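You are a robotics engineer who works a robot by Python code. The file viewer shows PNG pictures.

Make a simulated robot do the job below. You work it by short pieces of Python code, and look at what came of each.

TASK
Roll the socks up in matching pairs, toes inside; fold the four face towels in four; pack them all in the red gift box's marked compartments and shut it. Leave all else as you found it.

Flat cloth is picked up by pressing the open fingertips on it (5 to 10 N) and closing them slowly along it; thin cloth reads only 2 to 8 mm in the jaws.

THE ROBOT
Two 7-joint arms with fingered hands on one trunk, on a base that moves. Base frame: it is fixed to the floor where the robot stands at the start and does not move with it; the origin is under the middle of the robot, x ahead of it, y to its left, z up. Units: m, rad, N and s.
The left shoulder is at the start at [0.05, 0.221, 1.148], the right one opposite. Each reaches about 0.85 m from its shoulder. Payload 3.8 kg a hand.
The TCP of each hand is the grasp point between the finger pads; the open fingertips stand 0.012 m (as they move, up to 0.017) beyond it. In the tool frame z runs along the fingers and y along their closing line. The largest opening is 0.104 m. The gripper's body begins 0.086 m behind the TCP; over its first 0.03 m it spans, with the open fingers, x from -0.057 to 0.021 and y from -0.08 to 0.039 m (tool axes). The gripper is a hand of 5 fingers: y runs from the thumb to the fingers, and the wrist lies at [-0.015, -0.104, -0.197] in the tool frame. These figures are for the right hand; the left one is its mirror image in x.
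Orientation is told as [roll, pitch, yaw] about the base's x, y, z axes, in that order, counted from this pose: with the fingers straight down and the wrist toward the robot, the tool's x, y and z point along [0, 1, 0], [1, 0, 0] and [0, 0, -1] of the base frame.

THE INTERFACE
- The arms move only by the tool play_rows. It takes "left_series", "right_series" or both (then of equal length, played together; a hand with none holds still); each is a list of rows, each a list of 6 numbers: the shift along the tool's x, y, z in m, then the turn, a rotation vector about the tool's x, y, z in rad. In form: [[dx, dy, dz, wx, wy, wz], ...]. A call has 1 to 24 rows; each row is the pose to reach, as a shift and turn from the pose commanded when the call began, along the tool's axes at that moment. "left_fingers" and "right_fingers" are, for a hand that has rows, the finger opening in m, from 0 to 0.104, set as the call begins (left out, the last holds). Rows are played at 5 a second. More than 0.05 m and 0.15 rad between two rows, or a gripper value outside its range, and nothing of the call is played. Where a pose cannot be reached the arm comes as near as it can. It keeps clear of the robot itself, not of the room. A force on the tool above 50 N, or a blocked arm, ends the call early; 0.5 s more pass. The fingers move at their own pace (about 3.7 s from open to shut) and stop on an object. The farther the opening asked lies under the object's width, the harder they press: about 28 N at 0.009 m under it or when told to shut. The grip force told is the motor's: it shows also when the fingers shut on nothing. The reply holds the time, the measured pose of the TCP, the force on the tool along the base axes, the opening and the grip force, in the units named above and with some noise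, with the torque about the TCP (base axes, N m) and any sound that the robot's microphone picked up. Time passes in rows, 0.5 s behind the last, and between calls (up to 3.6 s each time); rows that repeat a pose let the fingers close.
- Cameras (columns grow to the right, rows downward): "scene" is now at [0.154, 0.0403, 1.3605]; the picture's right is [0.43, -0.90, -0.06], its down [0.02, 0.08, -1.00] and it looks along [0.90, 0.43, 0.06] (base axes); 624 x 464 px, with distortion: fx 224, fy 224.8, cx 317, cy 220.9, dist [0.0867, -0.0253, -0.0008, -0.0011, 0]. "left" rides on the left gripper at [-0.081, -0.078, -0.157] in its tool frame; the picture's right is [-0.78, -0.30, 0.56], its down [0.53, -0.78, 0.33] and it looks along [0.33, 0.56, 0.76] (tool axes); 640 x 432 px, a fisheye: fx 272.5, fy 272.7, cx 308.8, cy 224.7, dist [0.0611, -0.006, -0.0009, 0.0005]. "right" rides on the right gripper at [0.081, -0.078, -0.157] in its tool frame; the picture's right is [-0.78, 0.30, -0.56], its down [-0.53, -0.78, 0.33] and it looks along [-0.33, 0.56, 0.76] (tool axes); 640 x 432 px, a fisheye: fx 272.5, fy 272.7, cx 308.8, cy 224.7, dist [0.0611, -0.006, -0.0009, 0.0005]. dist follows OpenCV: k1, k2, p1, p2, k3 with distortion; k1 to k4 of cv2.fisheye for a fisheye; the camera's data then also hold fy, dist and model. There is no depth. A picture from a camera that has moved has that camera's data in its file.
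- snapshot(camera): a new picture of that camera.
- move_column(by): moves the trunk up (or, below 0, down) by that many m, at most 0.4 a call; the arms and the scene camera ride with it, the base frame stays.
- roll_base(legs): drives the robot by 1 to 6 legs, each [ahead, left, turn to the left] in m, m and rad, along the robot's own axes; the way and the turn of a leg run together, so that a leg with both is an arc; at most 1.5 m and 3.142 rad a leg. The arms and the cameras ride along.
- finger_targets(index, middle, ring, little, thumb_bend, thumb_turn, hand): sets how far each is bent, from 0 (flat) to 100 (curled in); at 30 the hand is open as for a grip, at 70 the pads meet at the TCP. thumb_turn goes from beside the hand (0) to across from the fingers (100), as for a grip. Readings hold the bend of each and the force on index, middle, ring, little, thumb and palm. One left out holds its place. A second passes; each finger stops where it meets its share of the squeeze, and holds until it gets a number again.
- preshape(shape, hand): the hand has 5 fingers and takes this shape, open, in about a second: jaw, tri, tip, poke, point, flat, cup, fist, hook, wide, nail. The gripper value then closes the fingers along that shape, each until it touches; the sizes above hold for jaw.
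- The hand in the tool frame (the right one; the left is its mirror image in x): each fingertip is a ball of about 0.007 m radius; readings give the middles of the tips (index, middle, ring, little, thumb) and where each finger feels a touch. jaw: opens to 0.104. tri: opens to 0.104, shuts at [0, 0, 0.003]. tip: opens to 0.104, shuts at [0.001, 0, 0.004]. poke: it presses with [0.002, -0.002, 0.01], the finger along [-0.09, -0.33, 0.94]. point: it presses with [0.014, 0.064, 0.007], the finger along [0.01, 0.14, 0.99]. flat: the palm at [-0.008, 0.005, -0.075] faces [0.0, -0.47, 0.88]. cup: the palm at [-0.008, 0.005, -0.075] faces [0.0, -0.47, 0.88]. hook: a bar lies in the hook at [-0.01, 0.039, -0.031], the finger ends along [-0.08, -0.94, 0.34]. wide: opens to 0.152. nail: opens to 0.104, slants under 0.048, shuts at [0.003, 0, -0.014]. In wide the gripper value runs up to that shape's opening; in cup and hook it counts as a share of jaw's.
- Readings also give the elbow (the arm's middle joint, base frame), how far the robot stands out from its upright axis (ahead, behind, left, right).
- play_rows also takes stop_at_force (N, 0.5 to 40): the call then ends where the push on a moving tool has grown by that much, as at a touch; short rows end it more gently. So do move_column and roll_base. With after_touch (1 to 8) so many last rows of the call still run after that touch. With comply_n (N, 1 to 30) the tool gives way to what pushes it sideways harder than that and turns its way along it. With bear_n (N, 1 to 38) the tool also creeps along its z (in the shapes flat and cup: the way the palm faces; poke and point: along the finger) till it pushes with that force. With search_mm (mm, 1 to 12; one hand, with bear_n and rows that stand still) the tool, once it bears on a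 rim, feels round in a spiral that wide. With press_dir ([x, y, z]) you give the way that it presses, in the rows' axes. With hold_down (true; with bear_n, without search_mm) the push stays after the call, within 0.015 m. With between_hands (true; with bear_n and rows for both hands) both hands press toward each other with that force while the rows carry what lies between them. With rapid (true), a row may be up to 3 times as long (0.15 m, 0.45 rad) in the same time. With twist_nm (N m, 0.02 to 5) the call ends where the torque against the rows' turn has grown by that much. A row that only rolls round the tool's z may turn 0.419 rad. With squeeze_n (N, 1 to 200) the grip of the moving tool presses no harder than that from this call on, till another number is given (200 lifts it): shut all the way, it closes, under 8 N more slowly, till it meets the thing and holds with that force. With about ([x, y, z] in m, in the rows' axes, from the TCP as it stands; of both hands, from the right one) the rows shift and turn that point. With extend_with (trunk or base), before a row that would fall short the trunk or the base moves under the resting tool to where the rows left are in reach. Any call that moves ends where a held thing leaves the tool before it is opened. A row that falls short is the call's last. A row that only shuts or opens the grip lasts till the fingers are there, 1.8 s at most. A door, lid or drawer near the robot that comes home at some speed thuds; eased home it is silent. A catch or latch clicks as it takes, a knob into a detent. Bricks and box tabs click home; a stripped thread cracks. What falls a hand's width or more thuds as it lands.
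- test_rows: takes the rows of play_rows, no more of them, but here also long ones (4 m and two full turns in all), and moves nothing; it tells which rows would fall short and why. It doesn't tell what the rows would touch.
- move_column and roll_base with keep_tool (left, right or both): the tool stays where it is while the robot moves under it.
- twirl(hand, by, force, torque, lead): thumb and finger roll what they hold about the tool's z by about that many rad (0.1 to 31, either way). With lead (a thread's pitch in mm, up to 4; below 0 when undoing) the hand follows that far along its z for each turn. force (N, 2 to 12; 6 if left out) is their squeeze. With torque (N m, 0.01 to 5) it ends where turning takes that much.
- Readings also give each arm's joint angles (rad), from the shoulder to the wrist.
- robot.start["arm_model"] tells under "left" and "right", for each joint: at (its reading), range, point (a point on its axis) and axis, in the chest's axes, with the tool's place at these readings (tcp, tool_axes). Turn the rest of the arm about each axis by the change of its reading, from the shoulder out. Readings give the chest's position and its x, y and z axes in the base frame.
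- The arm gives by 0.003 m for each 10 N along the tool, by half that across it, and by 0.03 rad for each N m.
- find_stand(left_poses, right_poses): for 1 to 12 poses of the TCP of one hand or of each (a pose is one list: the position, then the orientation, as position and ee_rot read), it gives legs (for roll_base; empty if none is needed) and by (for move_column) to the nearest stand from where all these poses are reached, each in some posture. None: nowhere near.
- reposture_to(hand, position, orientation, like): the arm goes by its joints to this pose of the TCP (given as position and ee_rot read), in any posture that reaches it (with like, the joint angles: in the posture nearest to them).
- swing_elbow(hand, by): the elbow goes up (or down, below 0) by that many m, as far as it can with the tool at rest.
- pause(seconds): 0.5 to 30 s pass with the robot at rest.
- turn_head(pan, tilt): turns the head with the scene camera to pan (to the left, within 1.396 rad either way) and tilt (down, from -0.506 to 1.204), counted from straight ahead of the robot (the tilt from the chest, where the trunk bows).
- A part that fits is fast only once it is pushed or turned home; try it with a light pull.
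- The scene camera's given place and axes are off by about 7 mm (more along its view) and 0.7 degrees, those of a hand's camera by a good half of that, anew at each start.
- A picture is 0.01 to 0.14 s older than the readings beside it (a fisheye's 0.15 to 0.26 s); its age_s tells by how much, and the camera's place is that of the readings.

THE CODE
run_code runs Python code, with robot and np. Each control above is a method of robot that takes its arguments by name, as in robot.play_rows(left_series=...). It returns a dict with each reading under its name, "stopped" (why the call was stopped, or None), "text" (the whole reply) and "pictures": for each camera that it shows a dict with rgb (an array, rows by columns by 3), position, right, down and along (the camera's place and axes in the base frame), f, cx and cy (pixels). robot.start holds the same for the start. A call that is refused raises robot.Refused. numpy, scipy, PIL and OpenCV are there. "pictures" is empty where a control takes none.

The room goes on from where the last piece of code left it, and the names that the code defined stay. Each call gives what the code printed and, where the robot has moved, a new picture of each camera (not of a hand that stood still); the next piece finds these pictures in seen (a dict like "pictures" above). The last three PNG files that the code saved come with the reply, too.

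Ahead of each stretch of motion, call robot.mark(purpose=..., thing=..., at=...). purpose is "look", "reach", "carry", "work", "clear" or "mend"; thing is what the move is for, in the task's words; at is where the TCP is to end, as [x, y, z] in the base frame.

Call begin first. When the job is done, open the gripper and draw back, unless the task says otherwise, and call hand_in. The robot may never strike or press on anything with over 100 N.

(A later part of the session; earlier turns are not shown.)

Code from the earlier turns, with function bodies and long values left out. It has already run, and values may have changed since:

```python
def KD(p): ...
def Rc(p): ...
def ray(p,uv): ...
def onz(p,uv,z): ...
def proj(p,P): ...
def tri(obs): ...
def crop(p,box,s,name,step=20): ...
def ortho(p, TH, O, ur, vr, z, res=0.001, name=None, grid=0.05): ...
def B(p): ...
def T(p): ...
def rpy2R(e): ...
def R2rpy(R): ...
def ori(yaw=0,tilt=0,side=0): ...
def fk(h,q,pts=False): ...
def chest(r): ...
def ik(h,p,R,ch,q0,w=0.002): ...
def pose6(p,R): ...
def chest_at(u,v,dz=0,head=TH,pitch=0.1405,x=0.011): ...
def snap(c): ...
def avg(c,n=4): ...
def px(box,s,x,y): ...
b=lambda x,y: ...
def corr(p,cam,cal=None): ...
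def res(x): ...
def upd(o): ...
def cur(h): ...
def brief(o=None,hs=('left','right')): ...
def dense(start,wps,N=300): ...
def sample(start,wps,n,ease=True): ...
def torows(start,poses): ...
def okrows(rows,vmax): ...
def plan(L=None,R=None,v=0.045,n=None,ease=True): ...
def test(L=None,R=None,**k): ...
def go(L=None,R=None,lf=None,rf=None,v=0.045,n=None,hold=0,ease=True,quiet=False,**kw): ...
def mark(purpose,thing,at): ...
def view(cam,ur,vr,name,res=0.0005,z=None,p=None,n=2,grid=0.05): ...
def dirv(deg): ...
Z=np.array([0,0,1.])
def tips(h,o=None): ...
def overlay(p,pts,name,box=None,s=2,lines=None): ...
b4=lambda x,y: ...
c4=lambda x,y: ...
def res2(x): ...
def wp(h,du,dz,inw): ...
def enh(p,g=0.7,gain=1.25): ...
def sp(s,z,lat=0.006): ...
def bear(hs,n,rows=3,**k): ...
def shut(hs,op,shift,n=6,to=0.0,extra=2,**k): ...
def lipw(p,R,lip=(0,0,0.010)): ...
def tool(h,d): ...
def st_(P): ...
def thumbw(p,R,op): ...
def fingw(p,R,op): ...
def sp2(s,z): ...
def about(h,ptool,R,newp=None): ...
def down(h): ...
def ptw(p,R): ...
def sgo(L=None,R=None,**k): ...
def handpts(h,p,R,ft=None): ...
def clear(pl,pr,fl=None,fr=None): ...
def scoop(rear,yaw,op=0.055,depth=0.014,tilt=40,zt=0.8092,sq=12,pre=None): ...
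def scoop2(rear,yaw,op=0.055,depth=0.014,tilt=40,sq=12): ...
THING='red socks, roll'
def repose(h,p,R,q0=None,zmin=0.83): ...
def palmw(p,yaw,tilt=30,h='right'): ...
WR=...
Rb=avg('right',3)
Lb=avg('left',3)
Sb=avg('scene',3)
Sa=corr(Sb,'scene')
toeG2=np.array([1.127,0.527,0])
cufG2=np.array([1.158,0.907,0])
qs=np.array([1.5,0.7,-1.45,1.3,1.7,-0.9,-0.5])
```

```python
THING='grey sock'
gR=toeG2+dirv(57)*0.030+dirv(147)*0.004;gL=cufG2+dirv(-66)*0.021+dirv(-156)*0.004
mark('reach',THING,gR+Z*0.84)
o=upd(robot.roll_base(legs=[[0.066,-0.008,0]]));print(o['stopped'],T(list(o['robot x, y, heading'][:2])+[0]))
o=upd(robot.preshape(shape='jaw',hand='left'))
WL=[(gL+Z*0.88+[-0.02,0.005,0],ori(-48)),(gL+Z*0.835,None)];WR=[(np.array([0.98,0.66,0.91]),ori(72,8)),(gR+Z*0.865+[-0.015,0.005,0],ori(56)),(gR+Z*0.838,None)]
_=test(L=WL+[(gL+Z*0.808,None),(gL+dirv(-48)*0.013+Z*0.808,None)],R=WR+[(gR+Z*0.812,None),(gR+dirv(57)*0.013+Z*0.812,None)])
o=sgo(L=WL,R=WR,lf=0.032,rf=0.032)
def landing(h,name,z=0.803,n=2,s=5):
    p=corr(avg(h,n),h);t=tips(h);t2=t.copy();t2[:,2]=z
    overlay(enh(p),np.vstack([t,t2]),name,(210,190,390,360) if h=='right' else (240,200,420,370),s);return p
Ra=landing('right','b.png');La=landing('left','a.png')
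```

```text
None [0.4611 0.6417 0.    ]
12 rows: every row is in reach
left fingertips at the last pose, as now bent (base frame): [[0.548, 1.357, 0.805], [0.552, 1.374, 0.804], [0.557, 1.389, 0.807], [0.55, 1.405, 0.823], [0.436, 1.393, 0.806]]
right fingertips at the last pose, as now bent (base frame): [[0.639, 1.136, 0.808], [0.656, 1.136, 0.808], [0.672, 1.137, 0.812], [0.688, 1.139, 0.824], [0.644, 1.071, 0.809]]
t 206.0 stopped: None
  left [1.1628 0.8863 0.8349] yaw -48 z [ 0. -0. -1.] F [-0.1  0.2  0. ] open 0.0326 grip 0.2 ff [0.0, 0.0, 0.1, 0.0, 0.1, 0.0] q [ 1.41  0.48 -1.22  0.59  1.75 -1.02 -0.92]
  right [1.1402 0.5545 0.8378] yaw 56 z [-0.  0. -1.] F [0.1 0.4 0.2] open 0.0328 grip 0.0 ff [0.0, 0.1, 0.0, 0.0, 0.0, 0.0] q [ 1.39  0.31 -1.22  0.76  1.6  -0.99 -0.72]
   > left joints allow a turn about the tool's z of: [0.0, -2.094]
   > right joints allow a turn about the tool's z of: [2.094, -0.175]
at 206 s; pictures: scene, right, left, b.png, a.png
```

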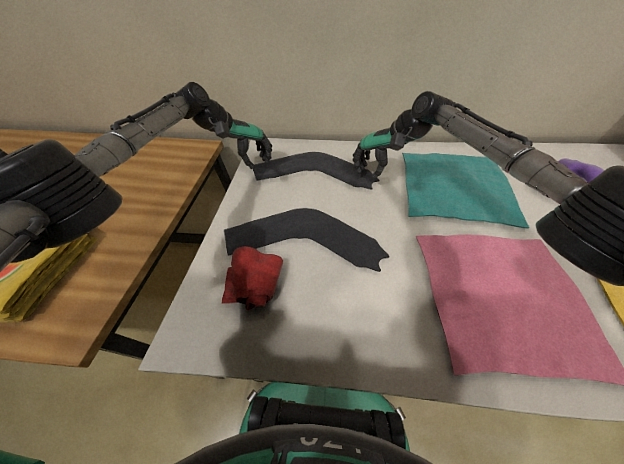

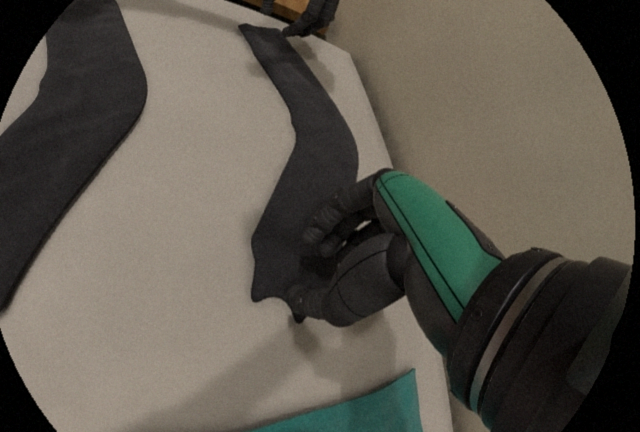

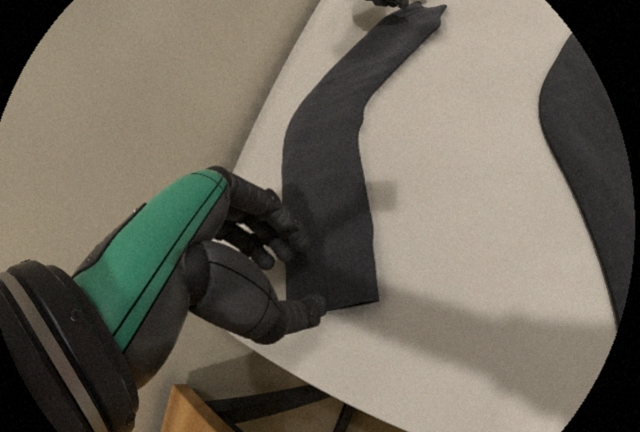

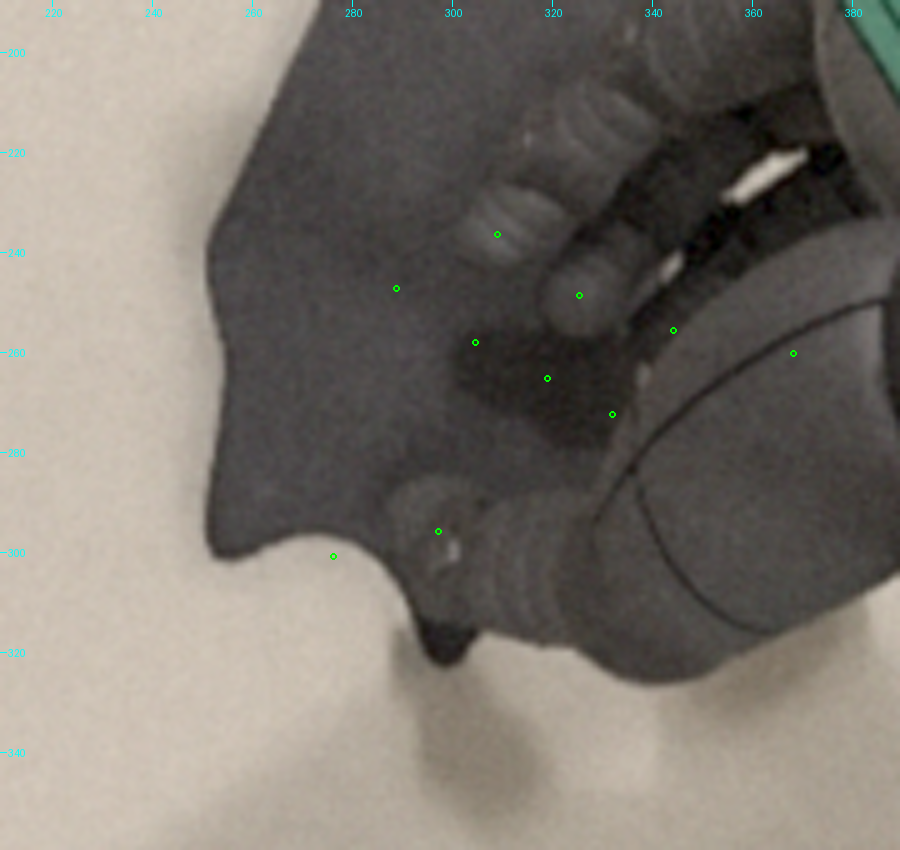

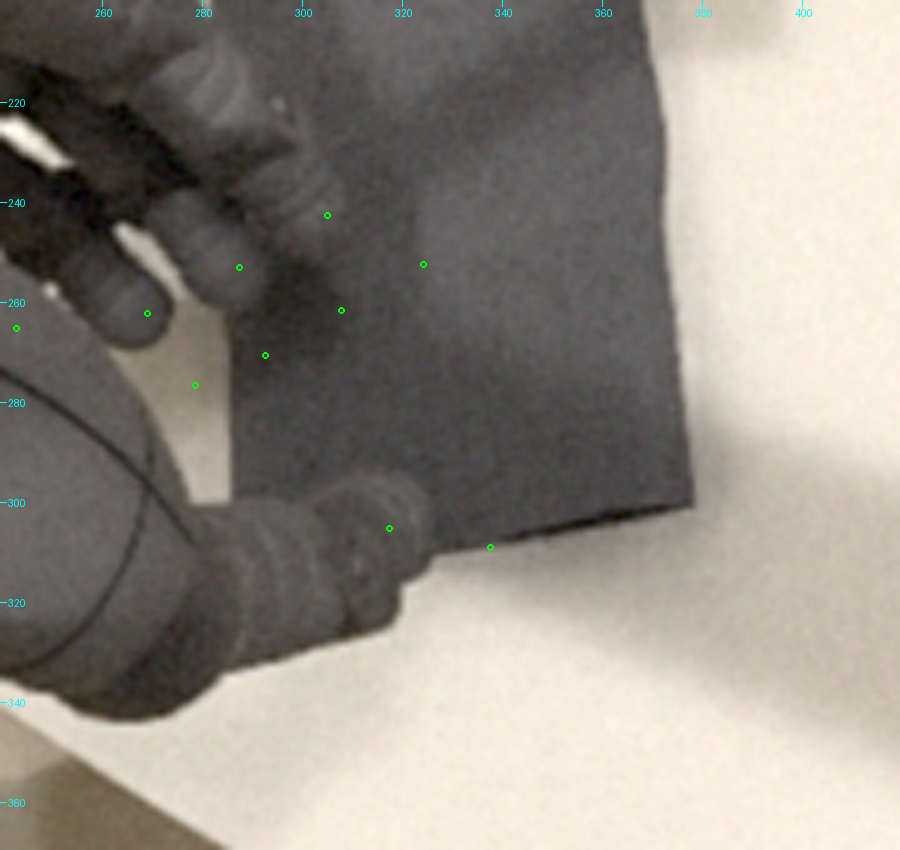

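```python
mark('reach',THING,gR+Z*0.815)
o=go(L=[(gL+Z*0.814,None)],R=[(gR+dirv(57)*0.002+Z*0.818,None)],v=0.01,quiet=True)
o=bear(['left','right'],5,5);brief(o)
mark('work',THING,gR+Z*0.815)
o=shut(['left','right'],0.032,0.013,n=5,extra=4,squeeze_n=14);brief(o)
G0={h:cur(h)[0].copy() for h in ('left','right')}
mark('carry',THING,G0['right']+[-0.10,0,0.09])
seq=[(0,0.03,0.002),(-0.03,0.075,0.005),(-0.10,0.09,0.007)]
o=sgo(L=[wp('left',*x) for x in seq],R=[wp('right',*x) for x in seq],v=0.025)
```

```text
t 208.6 stopped: None
  left [1.163  0.886  0.8101] yaw -48 z [ 0.01 -0.   -1.  ] F [-0.2 -0.3  4.9] open 0.0324 grip 0.0 ff [0.0, 0.1, 0.0, 0.0, 0.0, 0.0] q [ 1.39  0.42 -1.19  0.47  1.76 -1.   -1.01]
  right [1.141  0.556  0.8148] yaw 56 z [ 0.    0.01 -1.  ] F [0.1 0.2 5.4] open 0.0328 grip 0.1 ff [0.0, 0.0, 0.0, 0.0, 0.1, 0.0] q [ 1.36  0.28 -1.21  0.7   1.6  -0.96 -0.77]
   > left joints allow a turn about the tool's z of: [0.0, -1.92]
   > right joints allow a turn about the tool's z of: [1.92, -0.175]
t 211.1 stopped: None
  left [1.1709 0.8755 0.8107] yaw -48 z [ 0. -0. -1.] F [-0.6 -0.4  4.7] open 0.0 grip 14.1 ff [0.0, 0.1, 0.1, 0.0, 0.1, 0.1] q [ 1.43  0.3  -1.17  0.27  1.78 -1.02 -1.1 ]
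  right [1.1477 0.5664 0.8155] yaw 56 z [ 0.  0. -1.] F [0.1 0.4 4.4] open 0.0 grip 13.5 ff [0.1, 0.0, 0.0, 0.0, 0.0, 0.1] q [ 1.38  0.2  -1.2   0.59  1.6  -0.97 -0.81]
   > left joints allow a turn about the tool's z of: [0.0, 0.0]
   > right joints allow a turn about the tool's z of: [1.92, 0.0]
t 213.7 stopped: None
  left [1.0718 0.8691 0.8982] yaw -48 z [ 0. -0. -1.] F [-0.1  0.1 -0.4] open 0.0 grip 14.0 ff [0.0, 0.0, 0.0, 0.0, 0.1, 0.0] q [ 1.39  0.92 -1.25  1.41  1.63 -1.   -0.45]
  right [1.048  0.5737 0.9029] yaw 56 z [ 0. -0. -1.] F [0.4 0.7 0.2] open 0.0 grip 14.2 ff [0.0, 0.1, 0.0, 0.0, 0.1, 0.0] q [ 1.4   0.64 -1.26  1.49  1.44 -1.03 -0.22]
   > left joints allow a turn about the tool's z of: [1.047, -2.967]
   > right joints allow a turn about the tool's z of: [2.967, -1.222]
at 214 s; pictures: scene, right, left
```

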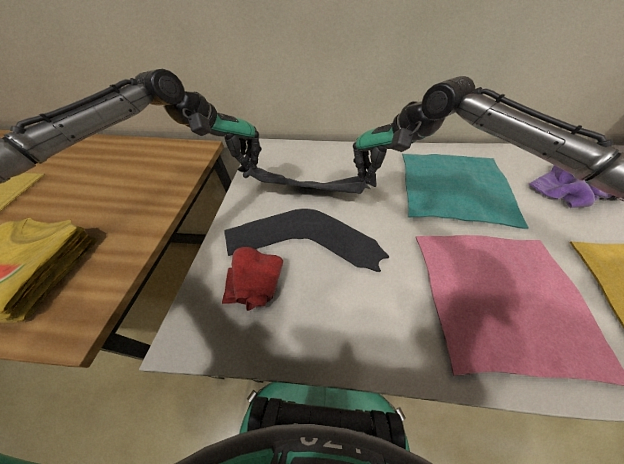

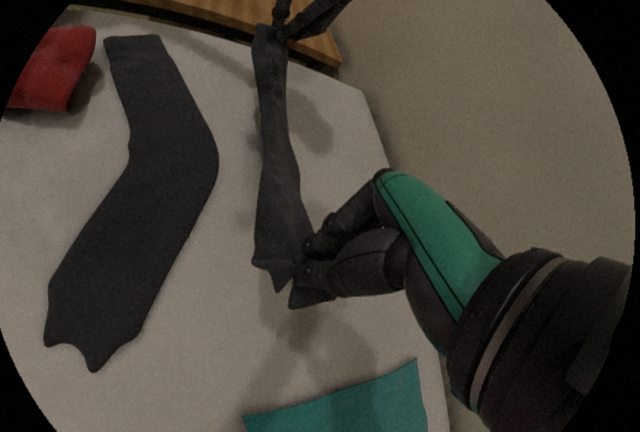

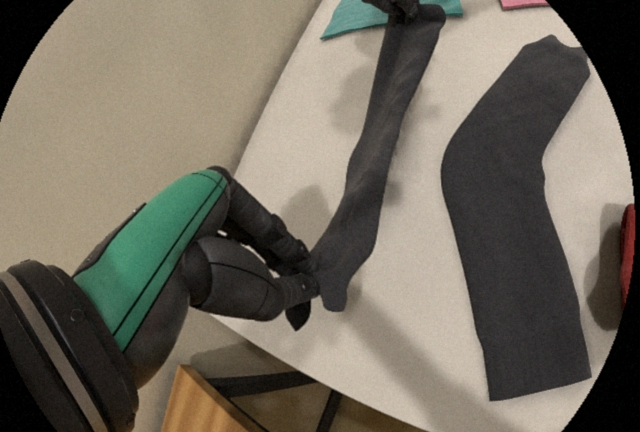

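```python
seq=[(-0.165,0.085,0.008),(-0.22,0.055,0.007),(-0.254,0.022,0.003),(-0.261,0.007,0.001)]
mark('carry',THING,wp('right',*seq[-1])[0])
o=sgo(L=[wp('left',*x) for x in seq],R=[wp('right',*x) for x in seq],v=0.02)
pa=snap('scene')
mark('clear',THING,cur('right')[0]+Z*0.02)
rows=[[0,-0.012*min(1,(i+1)/5),-0.0008*i,0,0,0] for i in range(6)]
o=upd(robot.play_rows(left_series=rows,right_series=rows,left_fingers=0.03,right_fingers=0.03))
pL,_=cur('left');pR,_=cur('right')
o=sgo(L=[(pL+Z*0.02,None),(pL+[-0.01,-0.01,0.05],None)],R=[(pR+Z*0.02,None)],v=0.025)
crop(enh(avg('right',3),0.6,1.3),(200,150,390,340),5,'b.png');crop(enh(avg('left',3),0.7,1.2),(250,20,450,370),3,'a.png');_=view('scene',(0.80,1.08),(0.48,0.98),'c.png',p=enh(avg('scene',3)),res=0.0005)
```

```text
t 217.1 stopped: None
  left [0.9093 0.8746 0.8183] yaw -48 z [ 0. -0. -1.] F [-0.  -0.2  0.2] open 0.0 grip 13.3 ff [0.0, 0.0, 0.0, 0.0, 0.1, 0.0] q [ 1.11  1.37 -1.32  2.05  1.44 -0.68 -0.21]
  right [0.8868 0.5669 0.8231] yaw 56 z [-0. -0. -1.] F [0.3 0.4 0.4] open 0.0 grip 13.6 ff [0.0, 0.1, 0.0, 0.1, 0.0, 0.0] q [ 1.16  0.98 -1.36  2.11  1.09 -0.87  0.15]
   > left joints allow a turn about the tool's z of: [2.967, -2.793]
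   > right joints allow a turn about the tool's z of: [2.618, -3.316]
t 219.5 stopped: None
  left [0.8916 0.8734 0.8727] yaw -48 z [ 0. -0. -1.] F [-0.2  0.1 -0.3] open 0.0308 grip 0.2 ff [0.0, 0.0, 0.0, 0.0, 0.1, 0.0] q [ 1.16  1.47 -1.24  2.17  1.5  -0.78 -0.17]
  right [0.8796 0.5573 0.847 ] yaw 56 z [-0. -0. -1.] F [0.2 0.3 0.4] open 0.0288 grip 0.1 ff [0.1, 0.1, 0.0, 0.0, 0.0, 0.1] q [ 1.18  1.04 -1.33  2.17  1.14 -0.9   0.15]
   > left joints allow a turn about the tool's z of: [3.142, -2.618]
   > right joints allow a turn about the tool's z of: [2.443, -3.316]
at 220 s; pictures: scene, right, left, b.png, a.png, c.png
```

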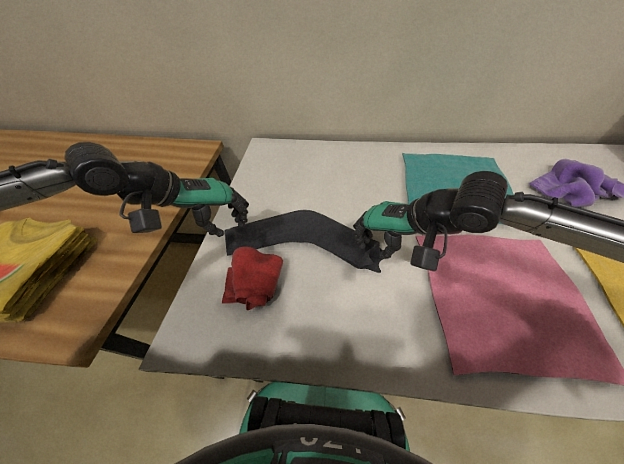

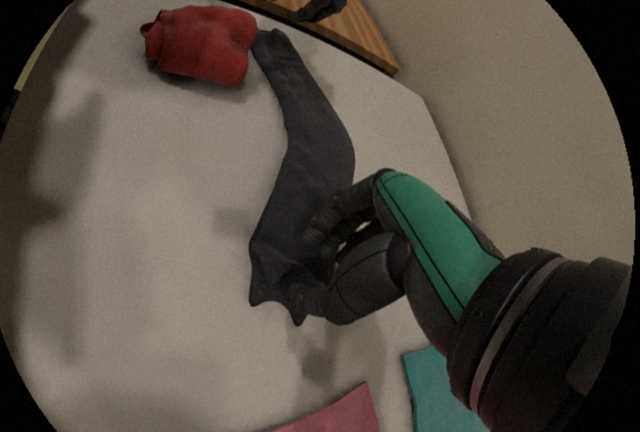

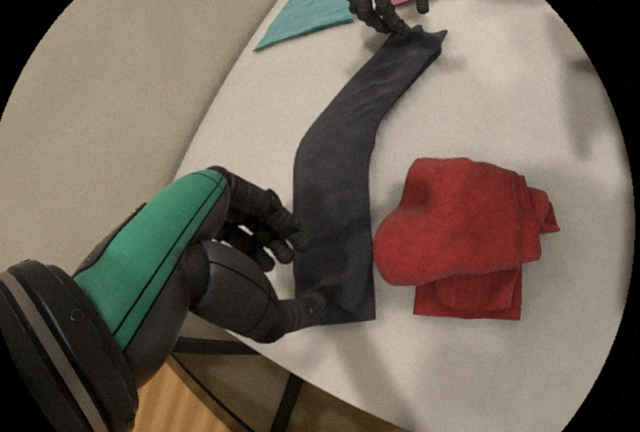

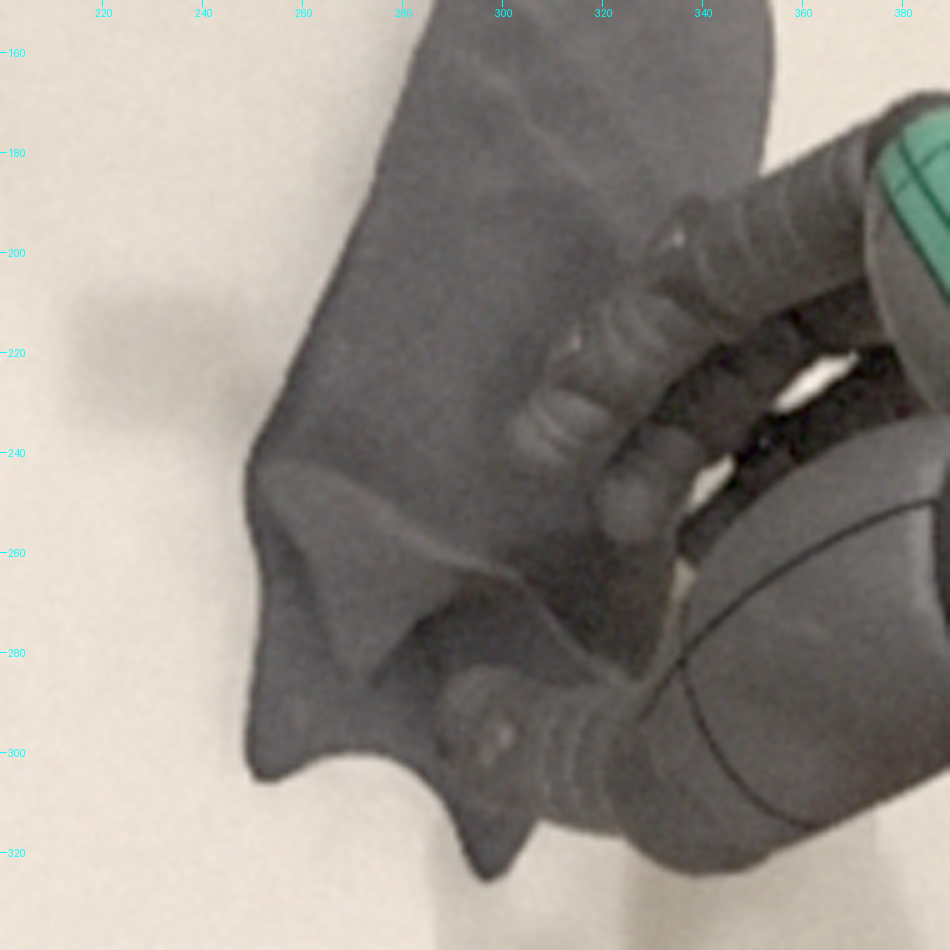

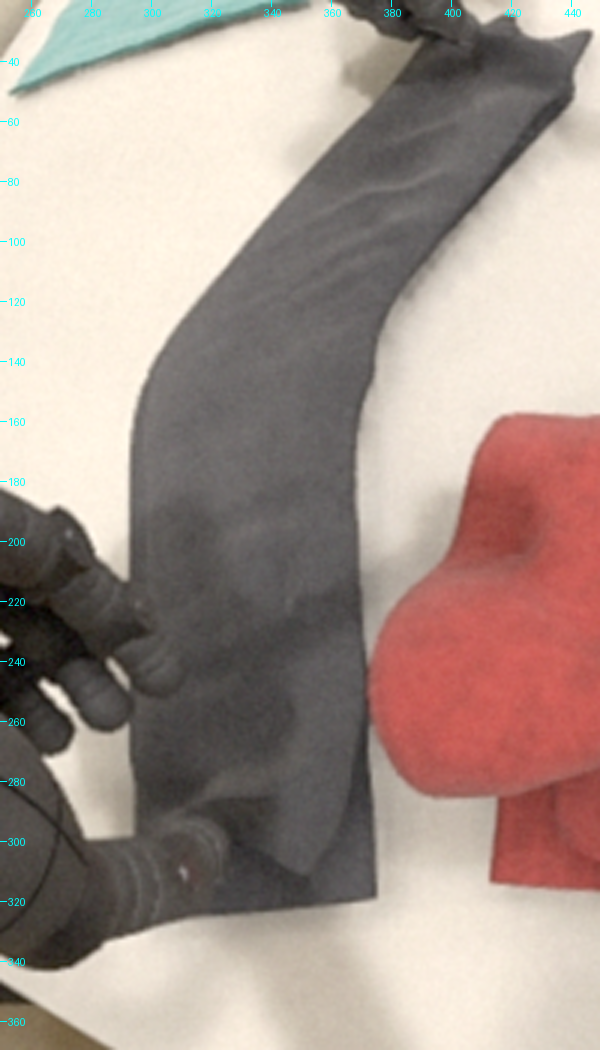

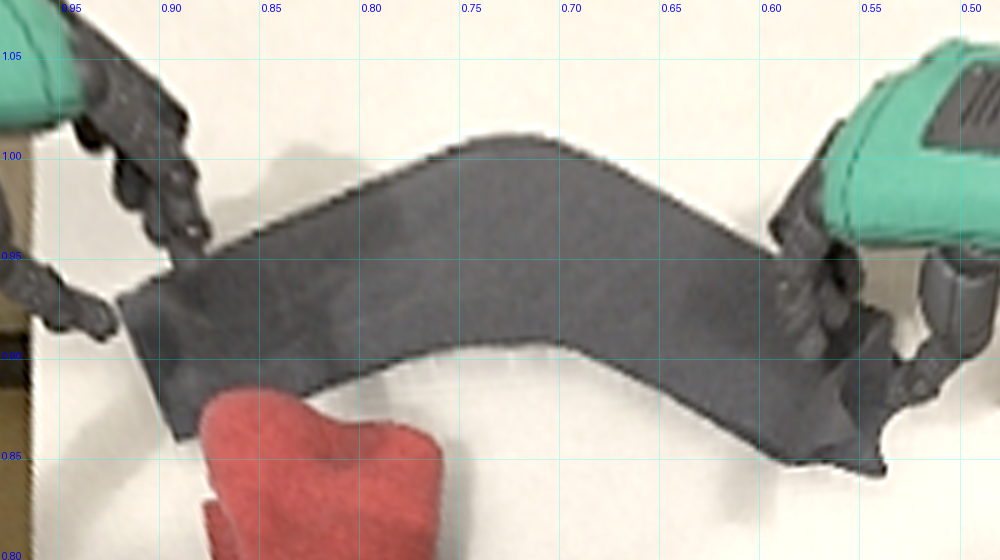

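```python
THING='grey socks, roll'
toe1=np.array([0.864,0.527,0]);D1=dirv(60);N1=dirv(150)
o=upd(robot.preshape(shape='point',hand='left'))
RL=ori(-50,14,5)
mark('reach',THING,sp(0.034,0.817,0.003))
o=sgo(R=[(sp(0.034,0.835,0.003),ori(60,7)),(sp(0.034,0.821,0.003),None)],L=[ptw([0.885,0.76,0.875],RL)],rf=0.036,v=0.025,quiet=True)
o=bear(['right'],5,5);brief(o,['right']);print(st_(tips('right')))
pa=snap('right')
mark('work',THING,sp(0.05,0.817,0.003))
o=shut(['right'],0.036,0.015,n=5,extra=4,squeeze_n=14);brief(o,['right']);print(st_(tips('right')))
def sp2(s,z): return sp(s,z,0.004)
W=[lipw(sp2(0.055,0.82),ori(60,0)),lipw(sp2(0.068,0.833),ori(60,-12))]
o=sgo(R=W,v=0.015)
E=lambda p:enh(p,0.55,1.35)
crop(E(pa),(220,190,370,330),6,'c.png');crop(E(avg('right',3)),(220,180,370,330),6,'b.png');crop(E(avg('left',3)),(240,60,400,220),6,'a.png')
```

```text
t 223.7 stopped: None
  right [0.8789 0.5583 0.8165] yaw 60 z [ 0.06  0.11 -0.99] F [-0.3 -0.4  5.2] open 0.0352 grip 0.0 ff [0.1, 0.1, 0.1, 0.0, 4.8, 0.0] q [ 1.08  1.09 -1.35  2.14  1.15 -0.66 -0.01]
   > right_touch: [-, -, -, -, [0.0045, -0.0291, 0.0123]]
   > right joints allow a turn about the tool's z of: [2.618, -3.316]
[[ 0.0609  0.0089  0.8158]
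 [ 0.0598 -0.0081  0.816 ]
 [ 0.0596 -0.0243  0.8192]
 [ 0.0605 -0.0401  0.8315]
 [ 0.0092  0.0031  0.8098]]
t 226.3 stopped: None
  right [0.8866 0.5723 0.8165] yaw 60 z [ 0.06  0.11 -0.99] F [-0.2 -0.1  4.2] open 0.0 grip 13.7 ff [0.0, 0.1, 0.1, 0.1, 0.1, 0.0] q [ 1.09  1.03 -1.35  2.11  1.13 -0.68  0.01]
   > right joints allow a turn about the tool's z of: [2.618, -3.142]
[[ 0.0552  0.0079  0.8122]
 [ 0.0553 -0.0069  0.8123]
 [ 0.049  -0.025   0.8162]
 [ 0.0504 -0.0406  0.8292]
 [ 0.041   0.003   0.8109]]
t 227.6 stopped: None
  right [0.8955 0.5895 0.84  ] yaw 60 z [-0.11 -0.18 -0.98] F [0.4 0.3 0.4] open 0.0 grip 14.2 ff [0.1, 0.0, 0.0, 0.0, 0.0, 0.0] q [ 1.28  0.76 -1.36  1.96  1.2  -1.17  0.12]
   > right joints allow a turn about the tool's z of: [2.793, -2.967]
at 228 s; pictures: scene, right, left, c.png, b.png, a.png
```

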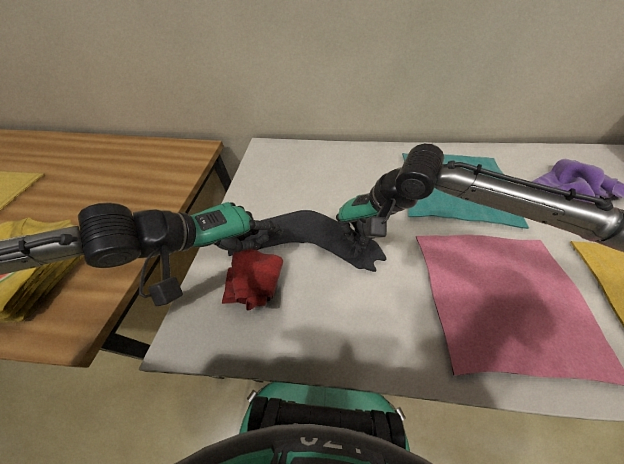

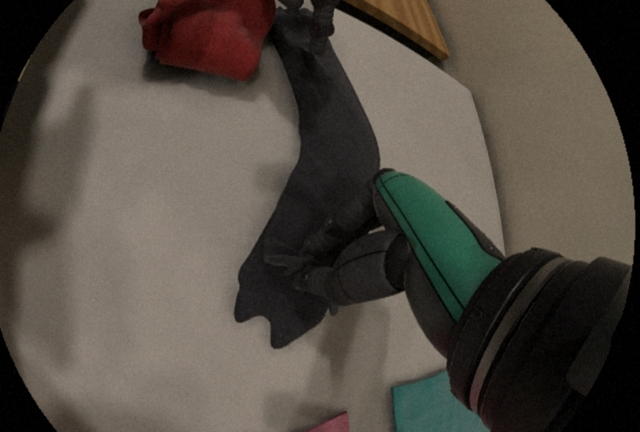

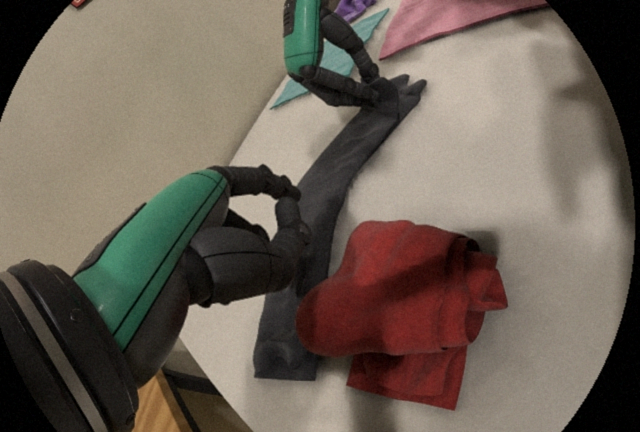

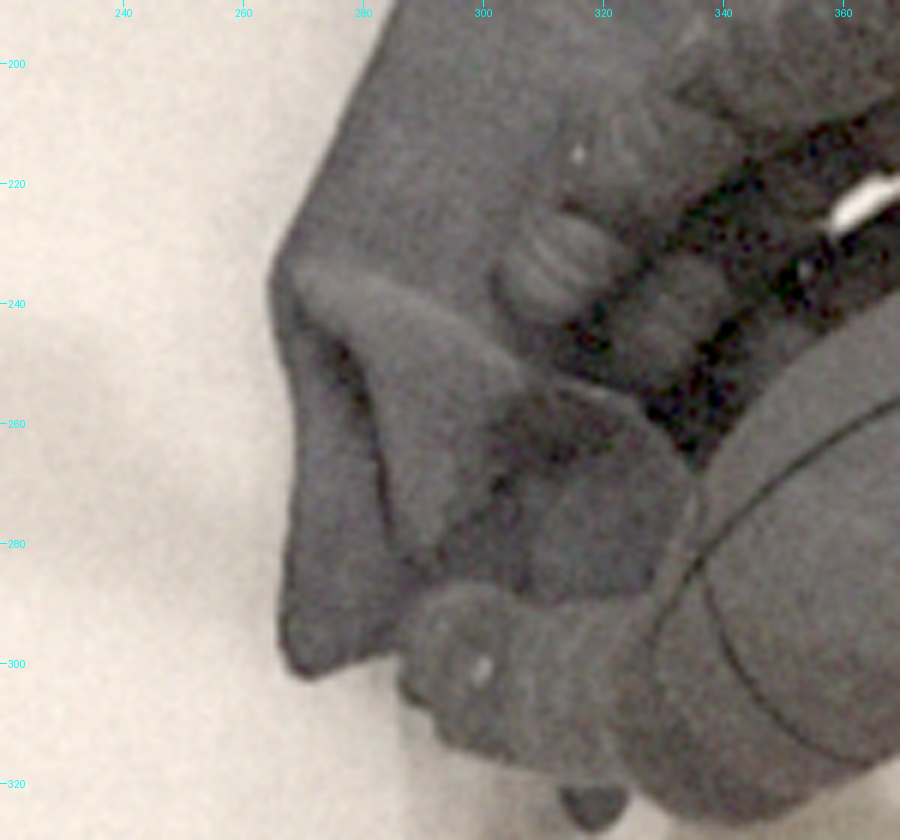

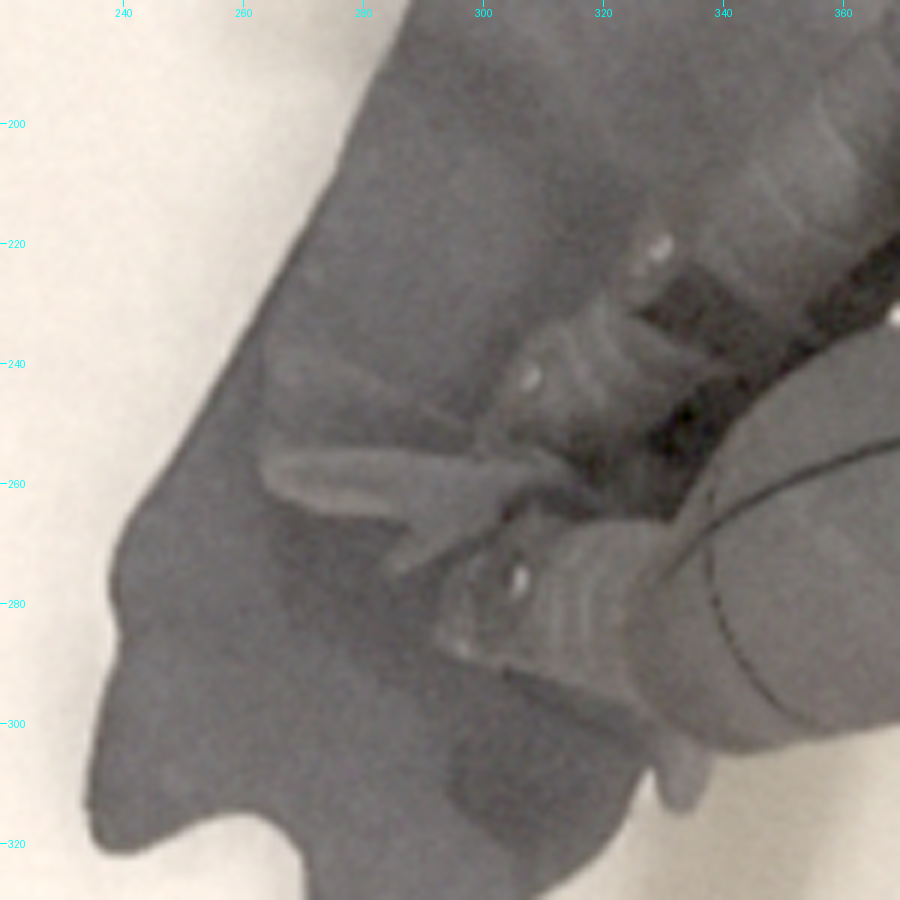

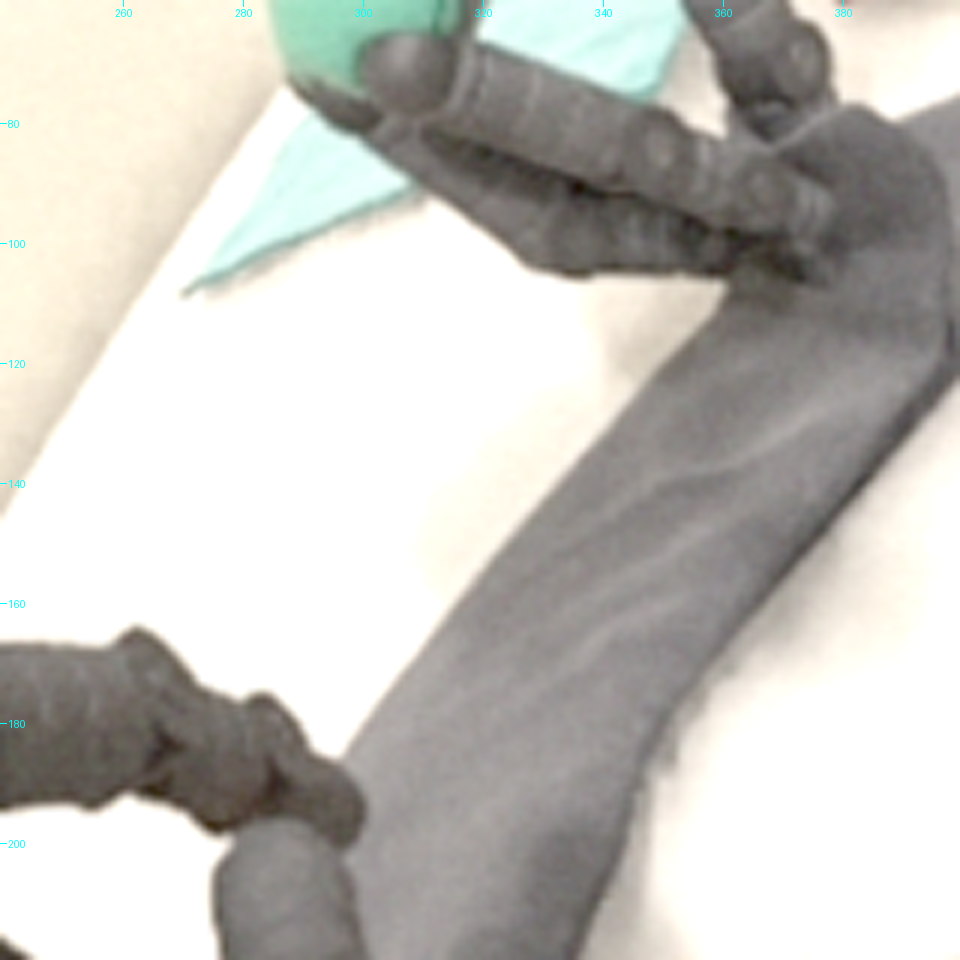

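```python
Ra=corr(avg('right',2),'right')
print(st_(T(onz(Ra,[px((220,180),6,*x) for x in ((105,850),(245,815))],0.803))))
mark('mend',THING,sp(0.044,0.818,0.003))
o=sgo(R=[(sp(0.052,0.832,0.003),ori(60,0)),(sp(0.044,0.826,0.003),ori(60,3))],v=0.015,quiet=True)
o=sgo(R=[(sp(0.045,0.826,0.003),ori(60,3))],rf=0.032,n=6)
Ra=corr(avg('right',3),'right');t=tips('right');t2=t.copy();t2[:,2]=0.804
overlay(E(Ra),np.vstack([t,t2]),'b.png',(220,180,370,330),6);print(st_(t))
```

```text
[[0.0109 0.0228 0.803 ]
 [0.0233 0.0076 0.803 ]]
t 230.6 stopped: None
  right [0.8833 0.5682 0.8254] yaw 60 z [ 0.03  0.04 -1.  ] F [0.4 0.2 0.3] open 0.032 grip 0.1 ff [0.0, 0.0, 0.0, 0.0, 0.0, 0.0] q [ 1.11  1.01 -1.32  2.12  1.15 -0.81  0.02]
   > right joints allow a turn about the tool's z of: [2.618, -3.142]
[[ 0.0685  0.0095  0.8223]
 [ 0.07   -0.0069  0.8229]
 [ 0.0693 -0.0242  0.8265]
 [ 0.0707 -0.0373  0.8382]
 [ 0.0218  0.0039  0.8212]]
at 231 s; pictures: scene, right, b.png
```

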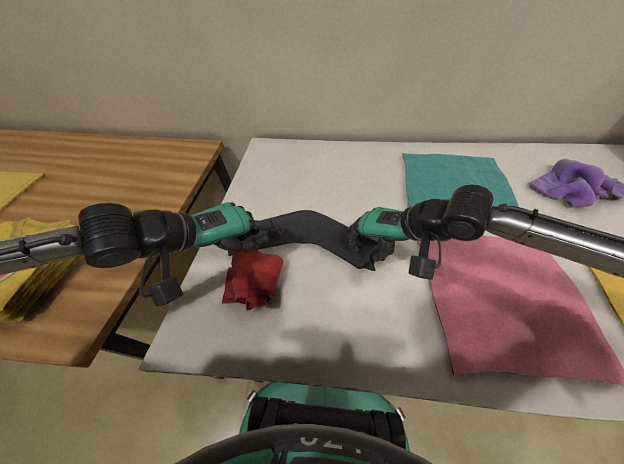

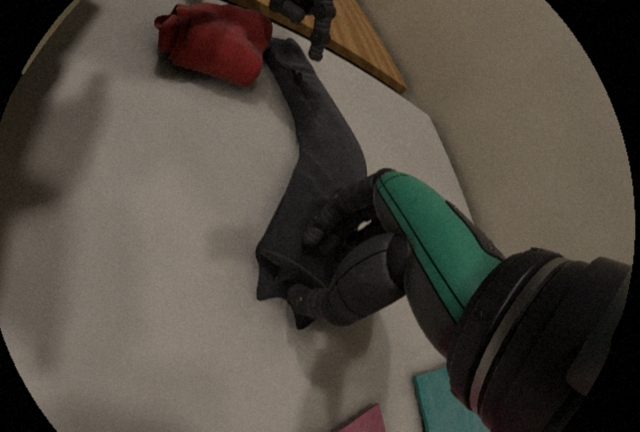

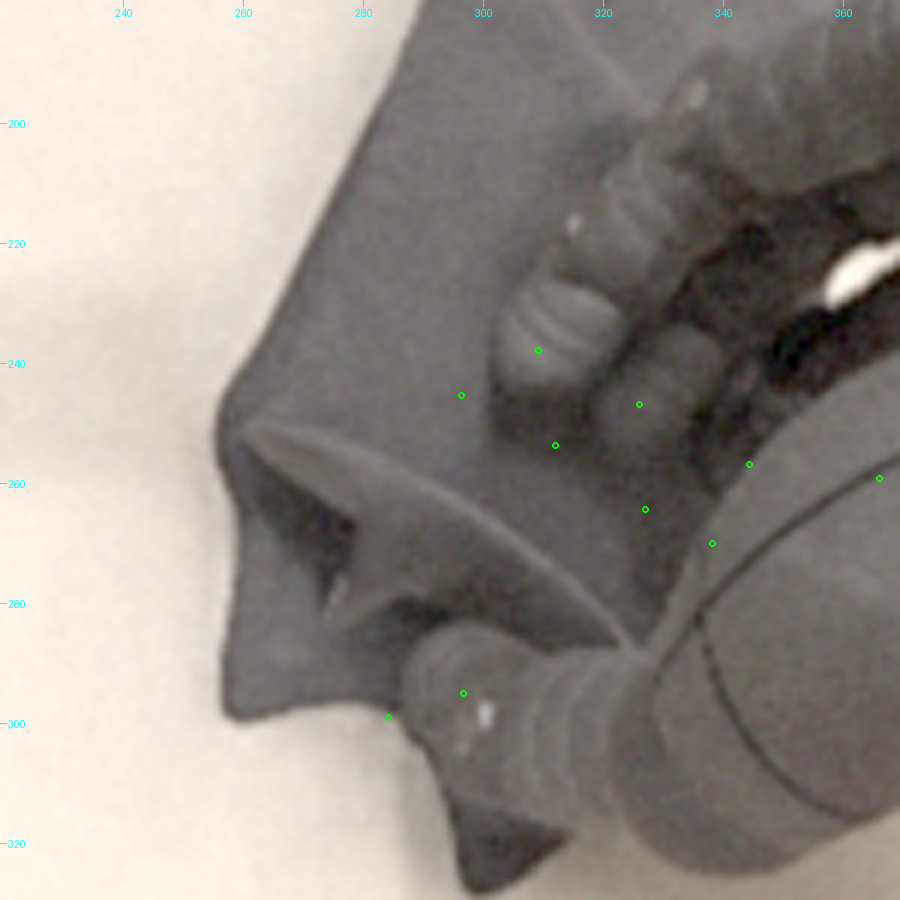

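```python
mark('work',THING,sp(0.068,0.818,0.003))
o=go(R=[(sp(0.053,0.824,0.003),None),(sp(0.0535,0.820,0.003),None)],v=0.006,quiet=True)
o=bear(['right'],6,5);brief(o,['right']);print(st_(tips('right')))
o=shut(['right'],0.032,0.013,n=6,extra=4,squeeze_n=22);brief(o,['right']);print(st_(tips('right')))
pa=avg('right',2)
W=[lipw(sp2(0.073,0.82),ori(60,0)),lipw(sp2(0.084,0.833),ori(60,-12))]
o=sgo(R=W,v=0.015)
crop(E(pa),(220,190,370,330),6,'c.png');crop(E(avg('right',3)),(220,180,370,330),6,'b.png');crop(E(avg('left',3)),(300,50,440,190),6,'a.png')
```

```text
t 232.7 stopped: None
  right [0.8888 0.575  0.8157] yaw 60 z [ 0.03  0.04 -1.  ] F [-0.1 -0.1  5.6] open 0.0324 grip 0.0 ff [0.0, 0.1, 0.0, 0.0, 0.0, 0.0] q [ 1.1   0.98 -1.33  2.08  1.12 -0.8   0.03]
   > right joints allow a turn about the tool's z of: [1.745, -3.142]
[[ 0.0772  0.0082  0.8127]
 [ 0.0773 -0.0078  0.8136]
 [ 0.0779 -0.0255  0.8169]
 [ 0.0793 -0.0387  0.8286]
 [ 0.0305  0.0025  0.8115]]
t 235.2 stopped: None
  right [0.8957 0.5863 0.8167] yaw 60 z [ 0.03  0.05 -1.  ] F [ 0.2 -0.6  5.2] open 0.0 grip 21.9 ff [0.0, 0.0, 0.1, 0.0, 0.0, 0.0] q [ 1.11  0.93 -1.32  2.05  1.11 -0.81  0.04]
   > right joints allow a turn about the tool's z of: [1.745, -3.142]
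[[ 0.0727  0.0077  0.8121]
 [ 0.0739 -0.0086  0.8125]
 [ 0.0673 -0.0257  0.8158]
 [ 0.069  -0.0405  0.8287]
 [ 0.056   0.0009  0.8123]]
t 236.5 stopped: None
  right [0.9027 0.6035 0.84  ] yaw 60 z [-0.11 -0.18 -0.98] F [ 0.3  0.4 -0.2] open 0.0 grip 21.9 ff [0.1, 0.0, 0.0, 0.1, 0.0, 0.0] q [ 1.27  0.7  -1.34  1.92  1.18 -1.19  0.13]
   > right joints allow a turn about the tool's z of: [2.793, -2.967]
at 239 s; pictures: scene, right, c.png, b.png, a.png
```

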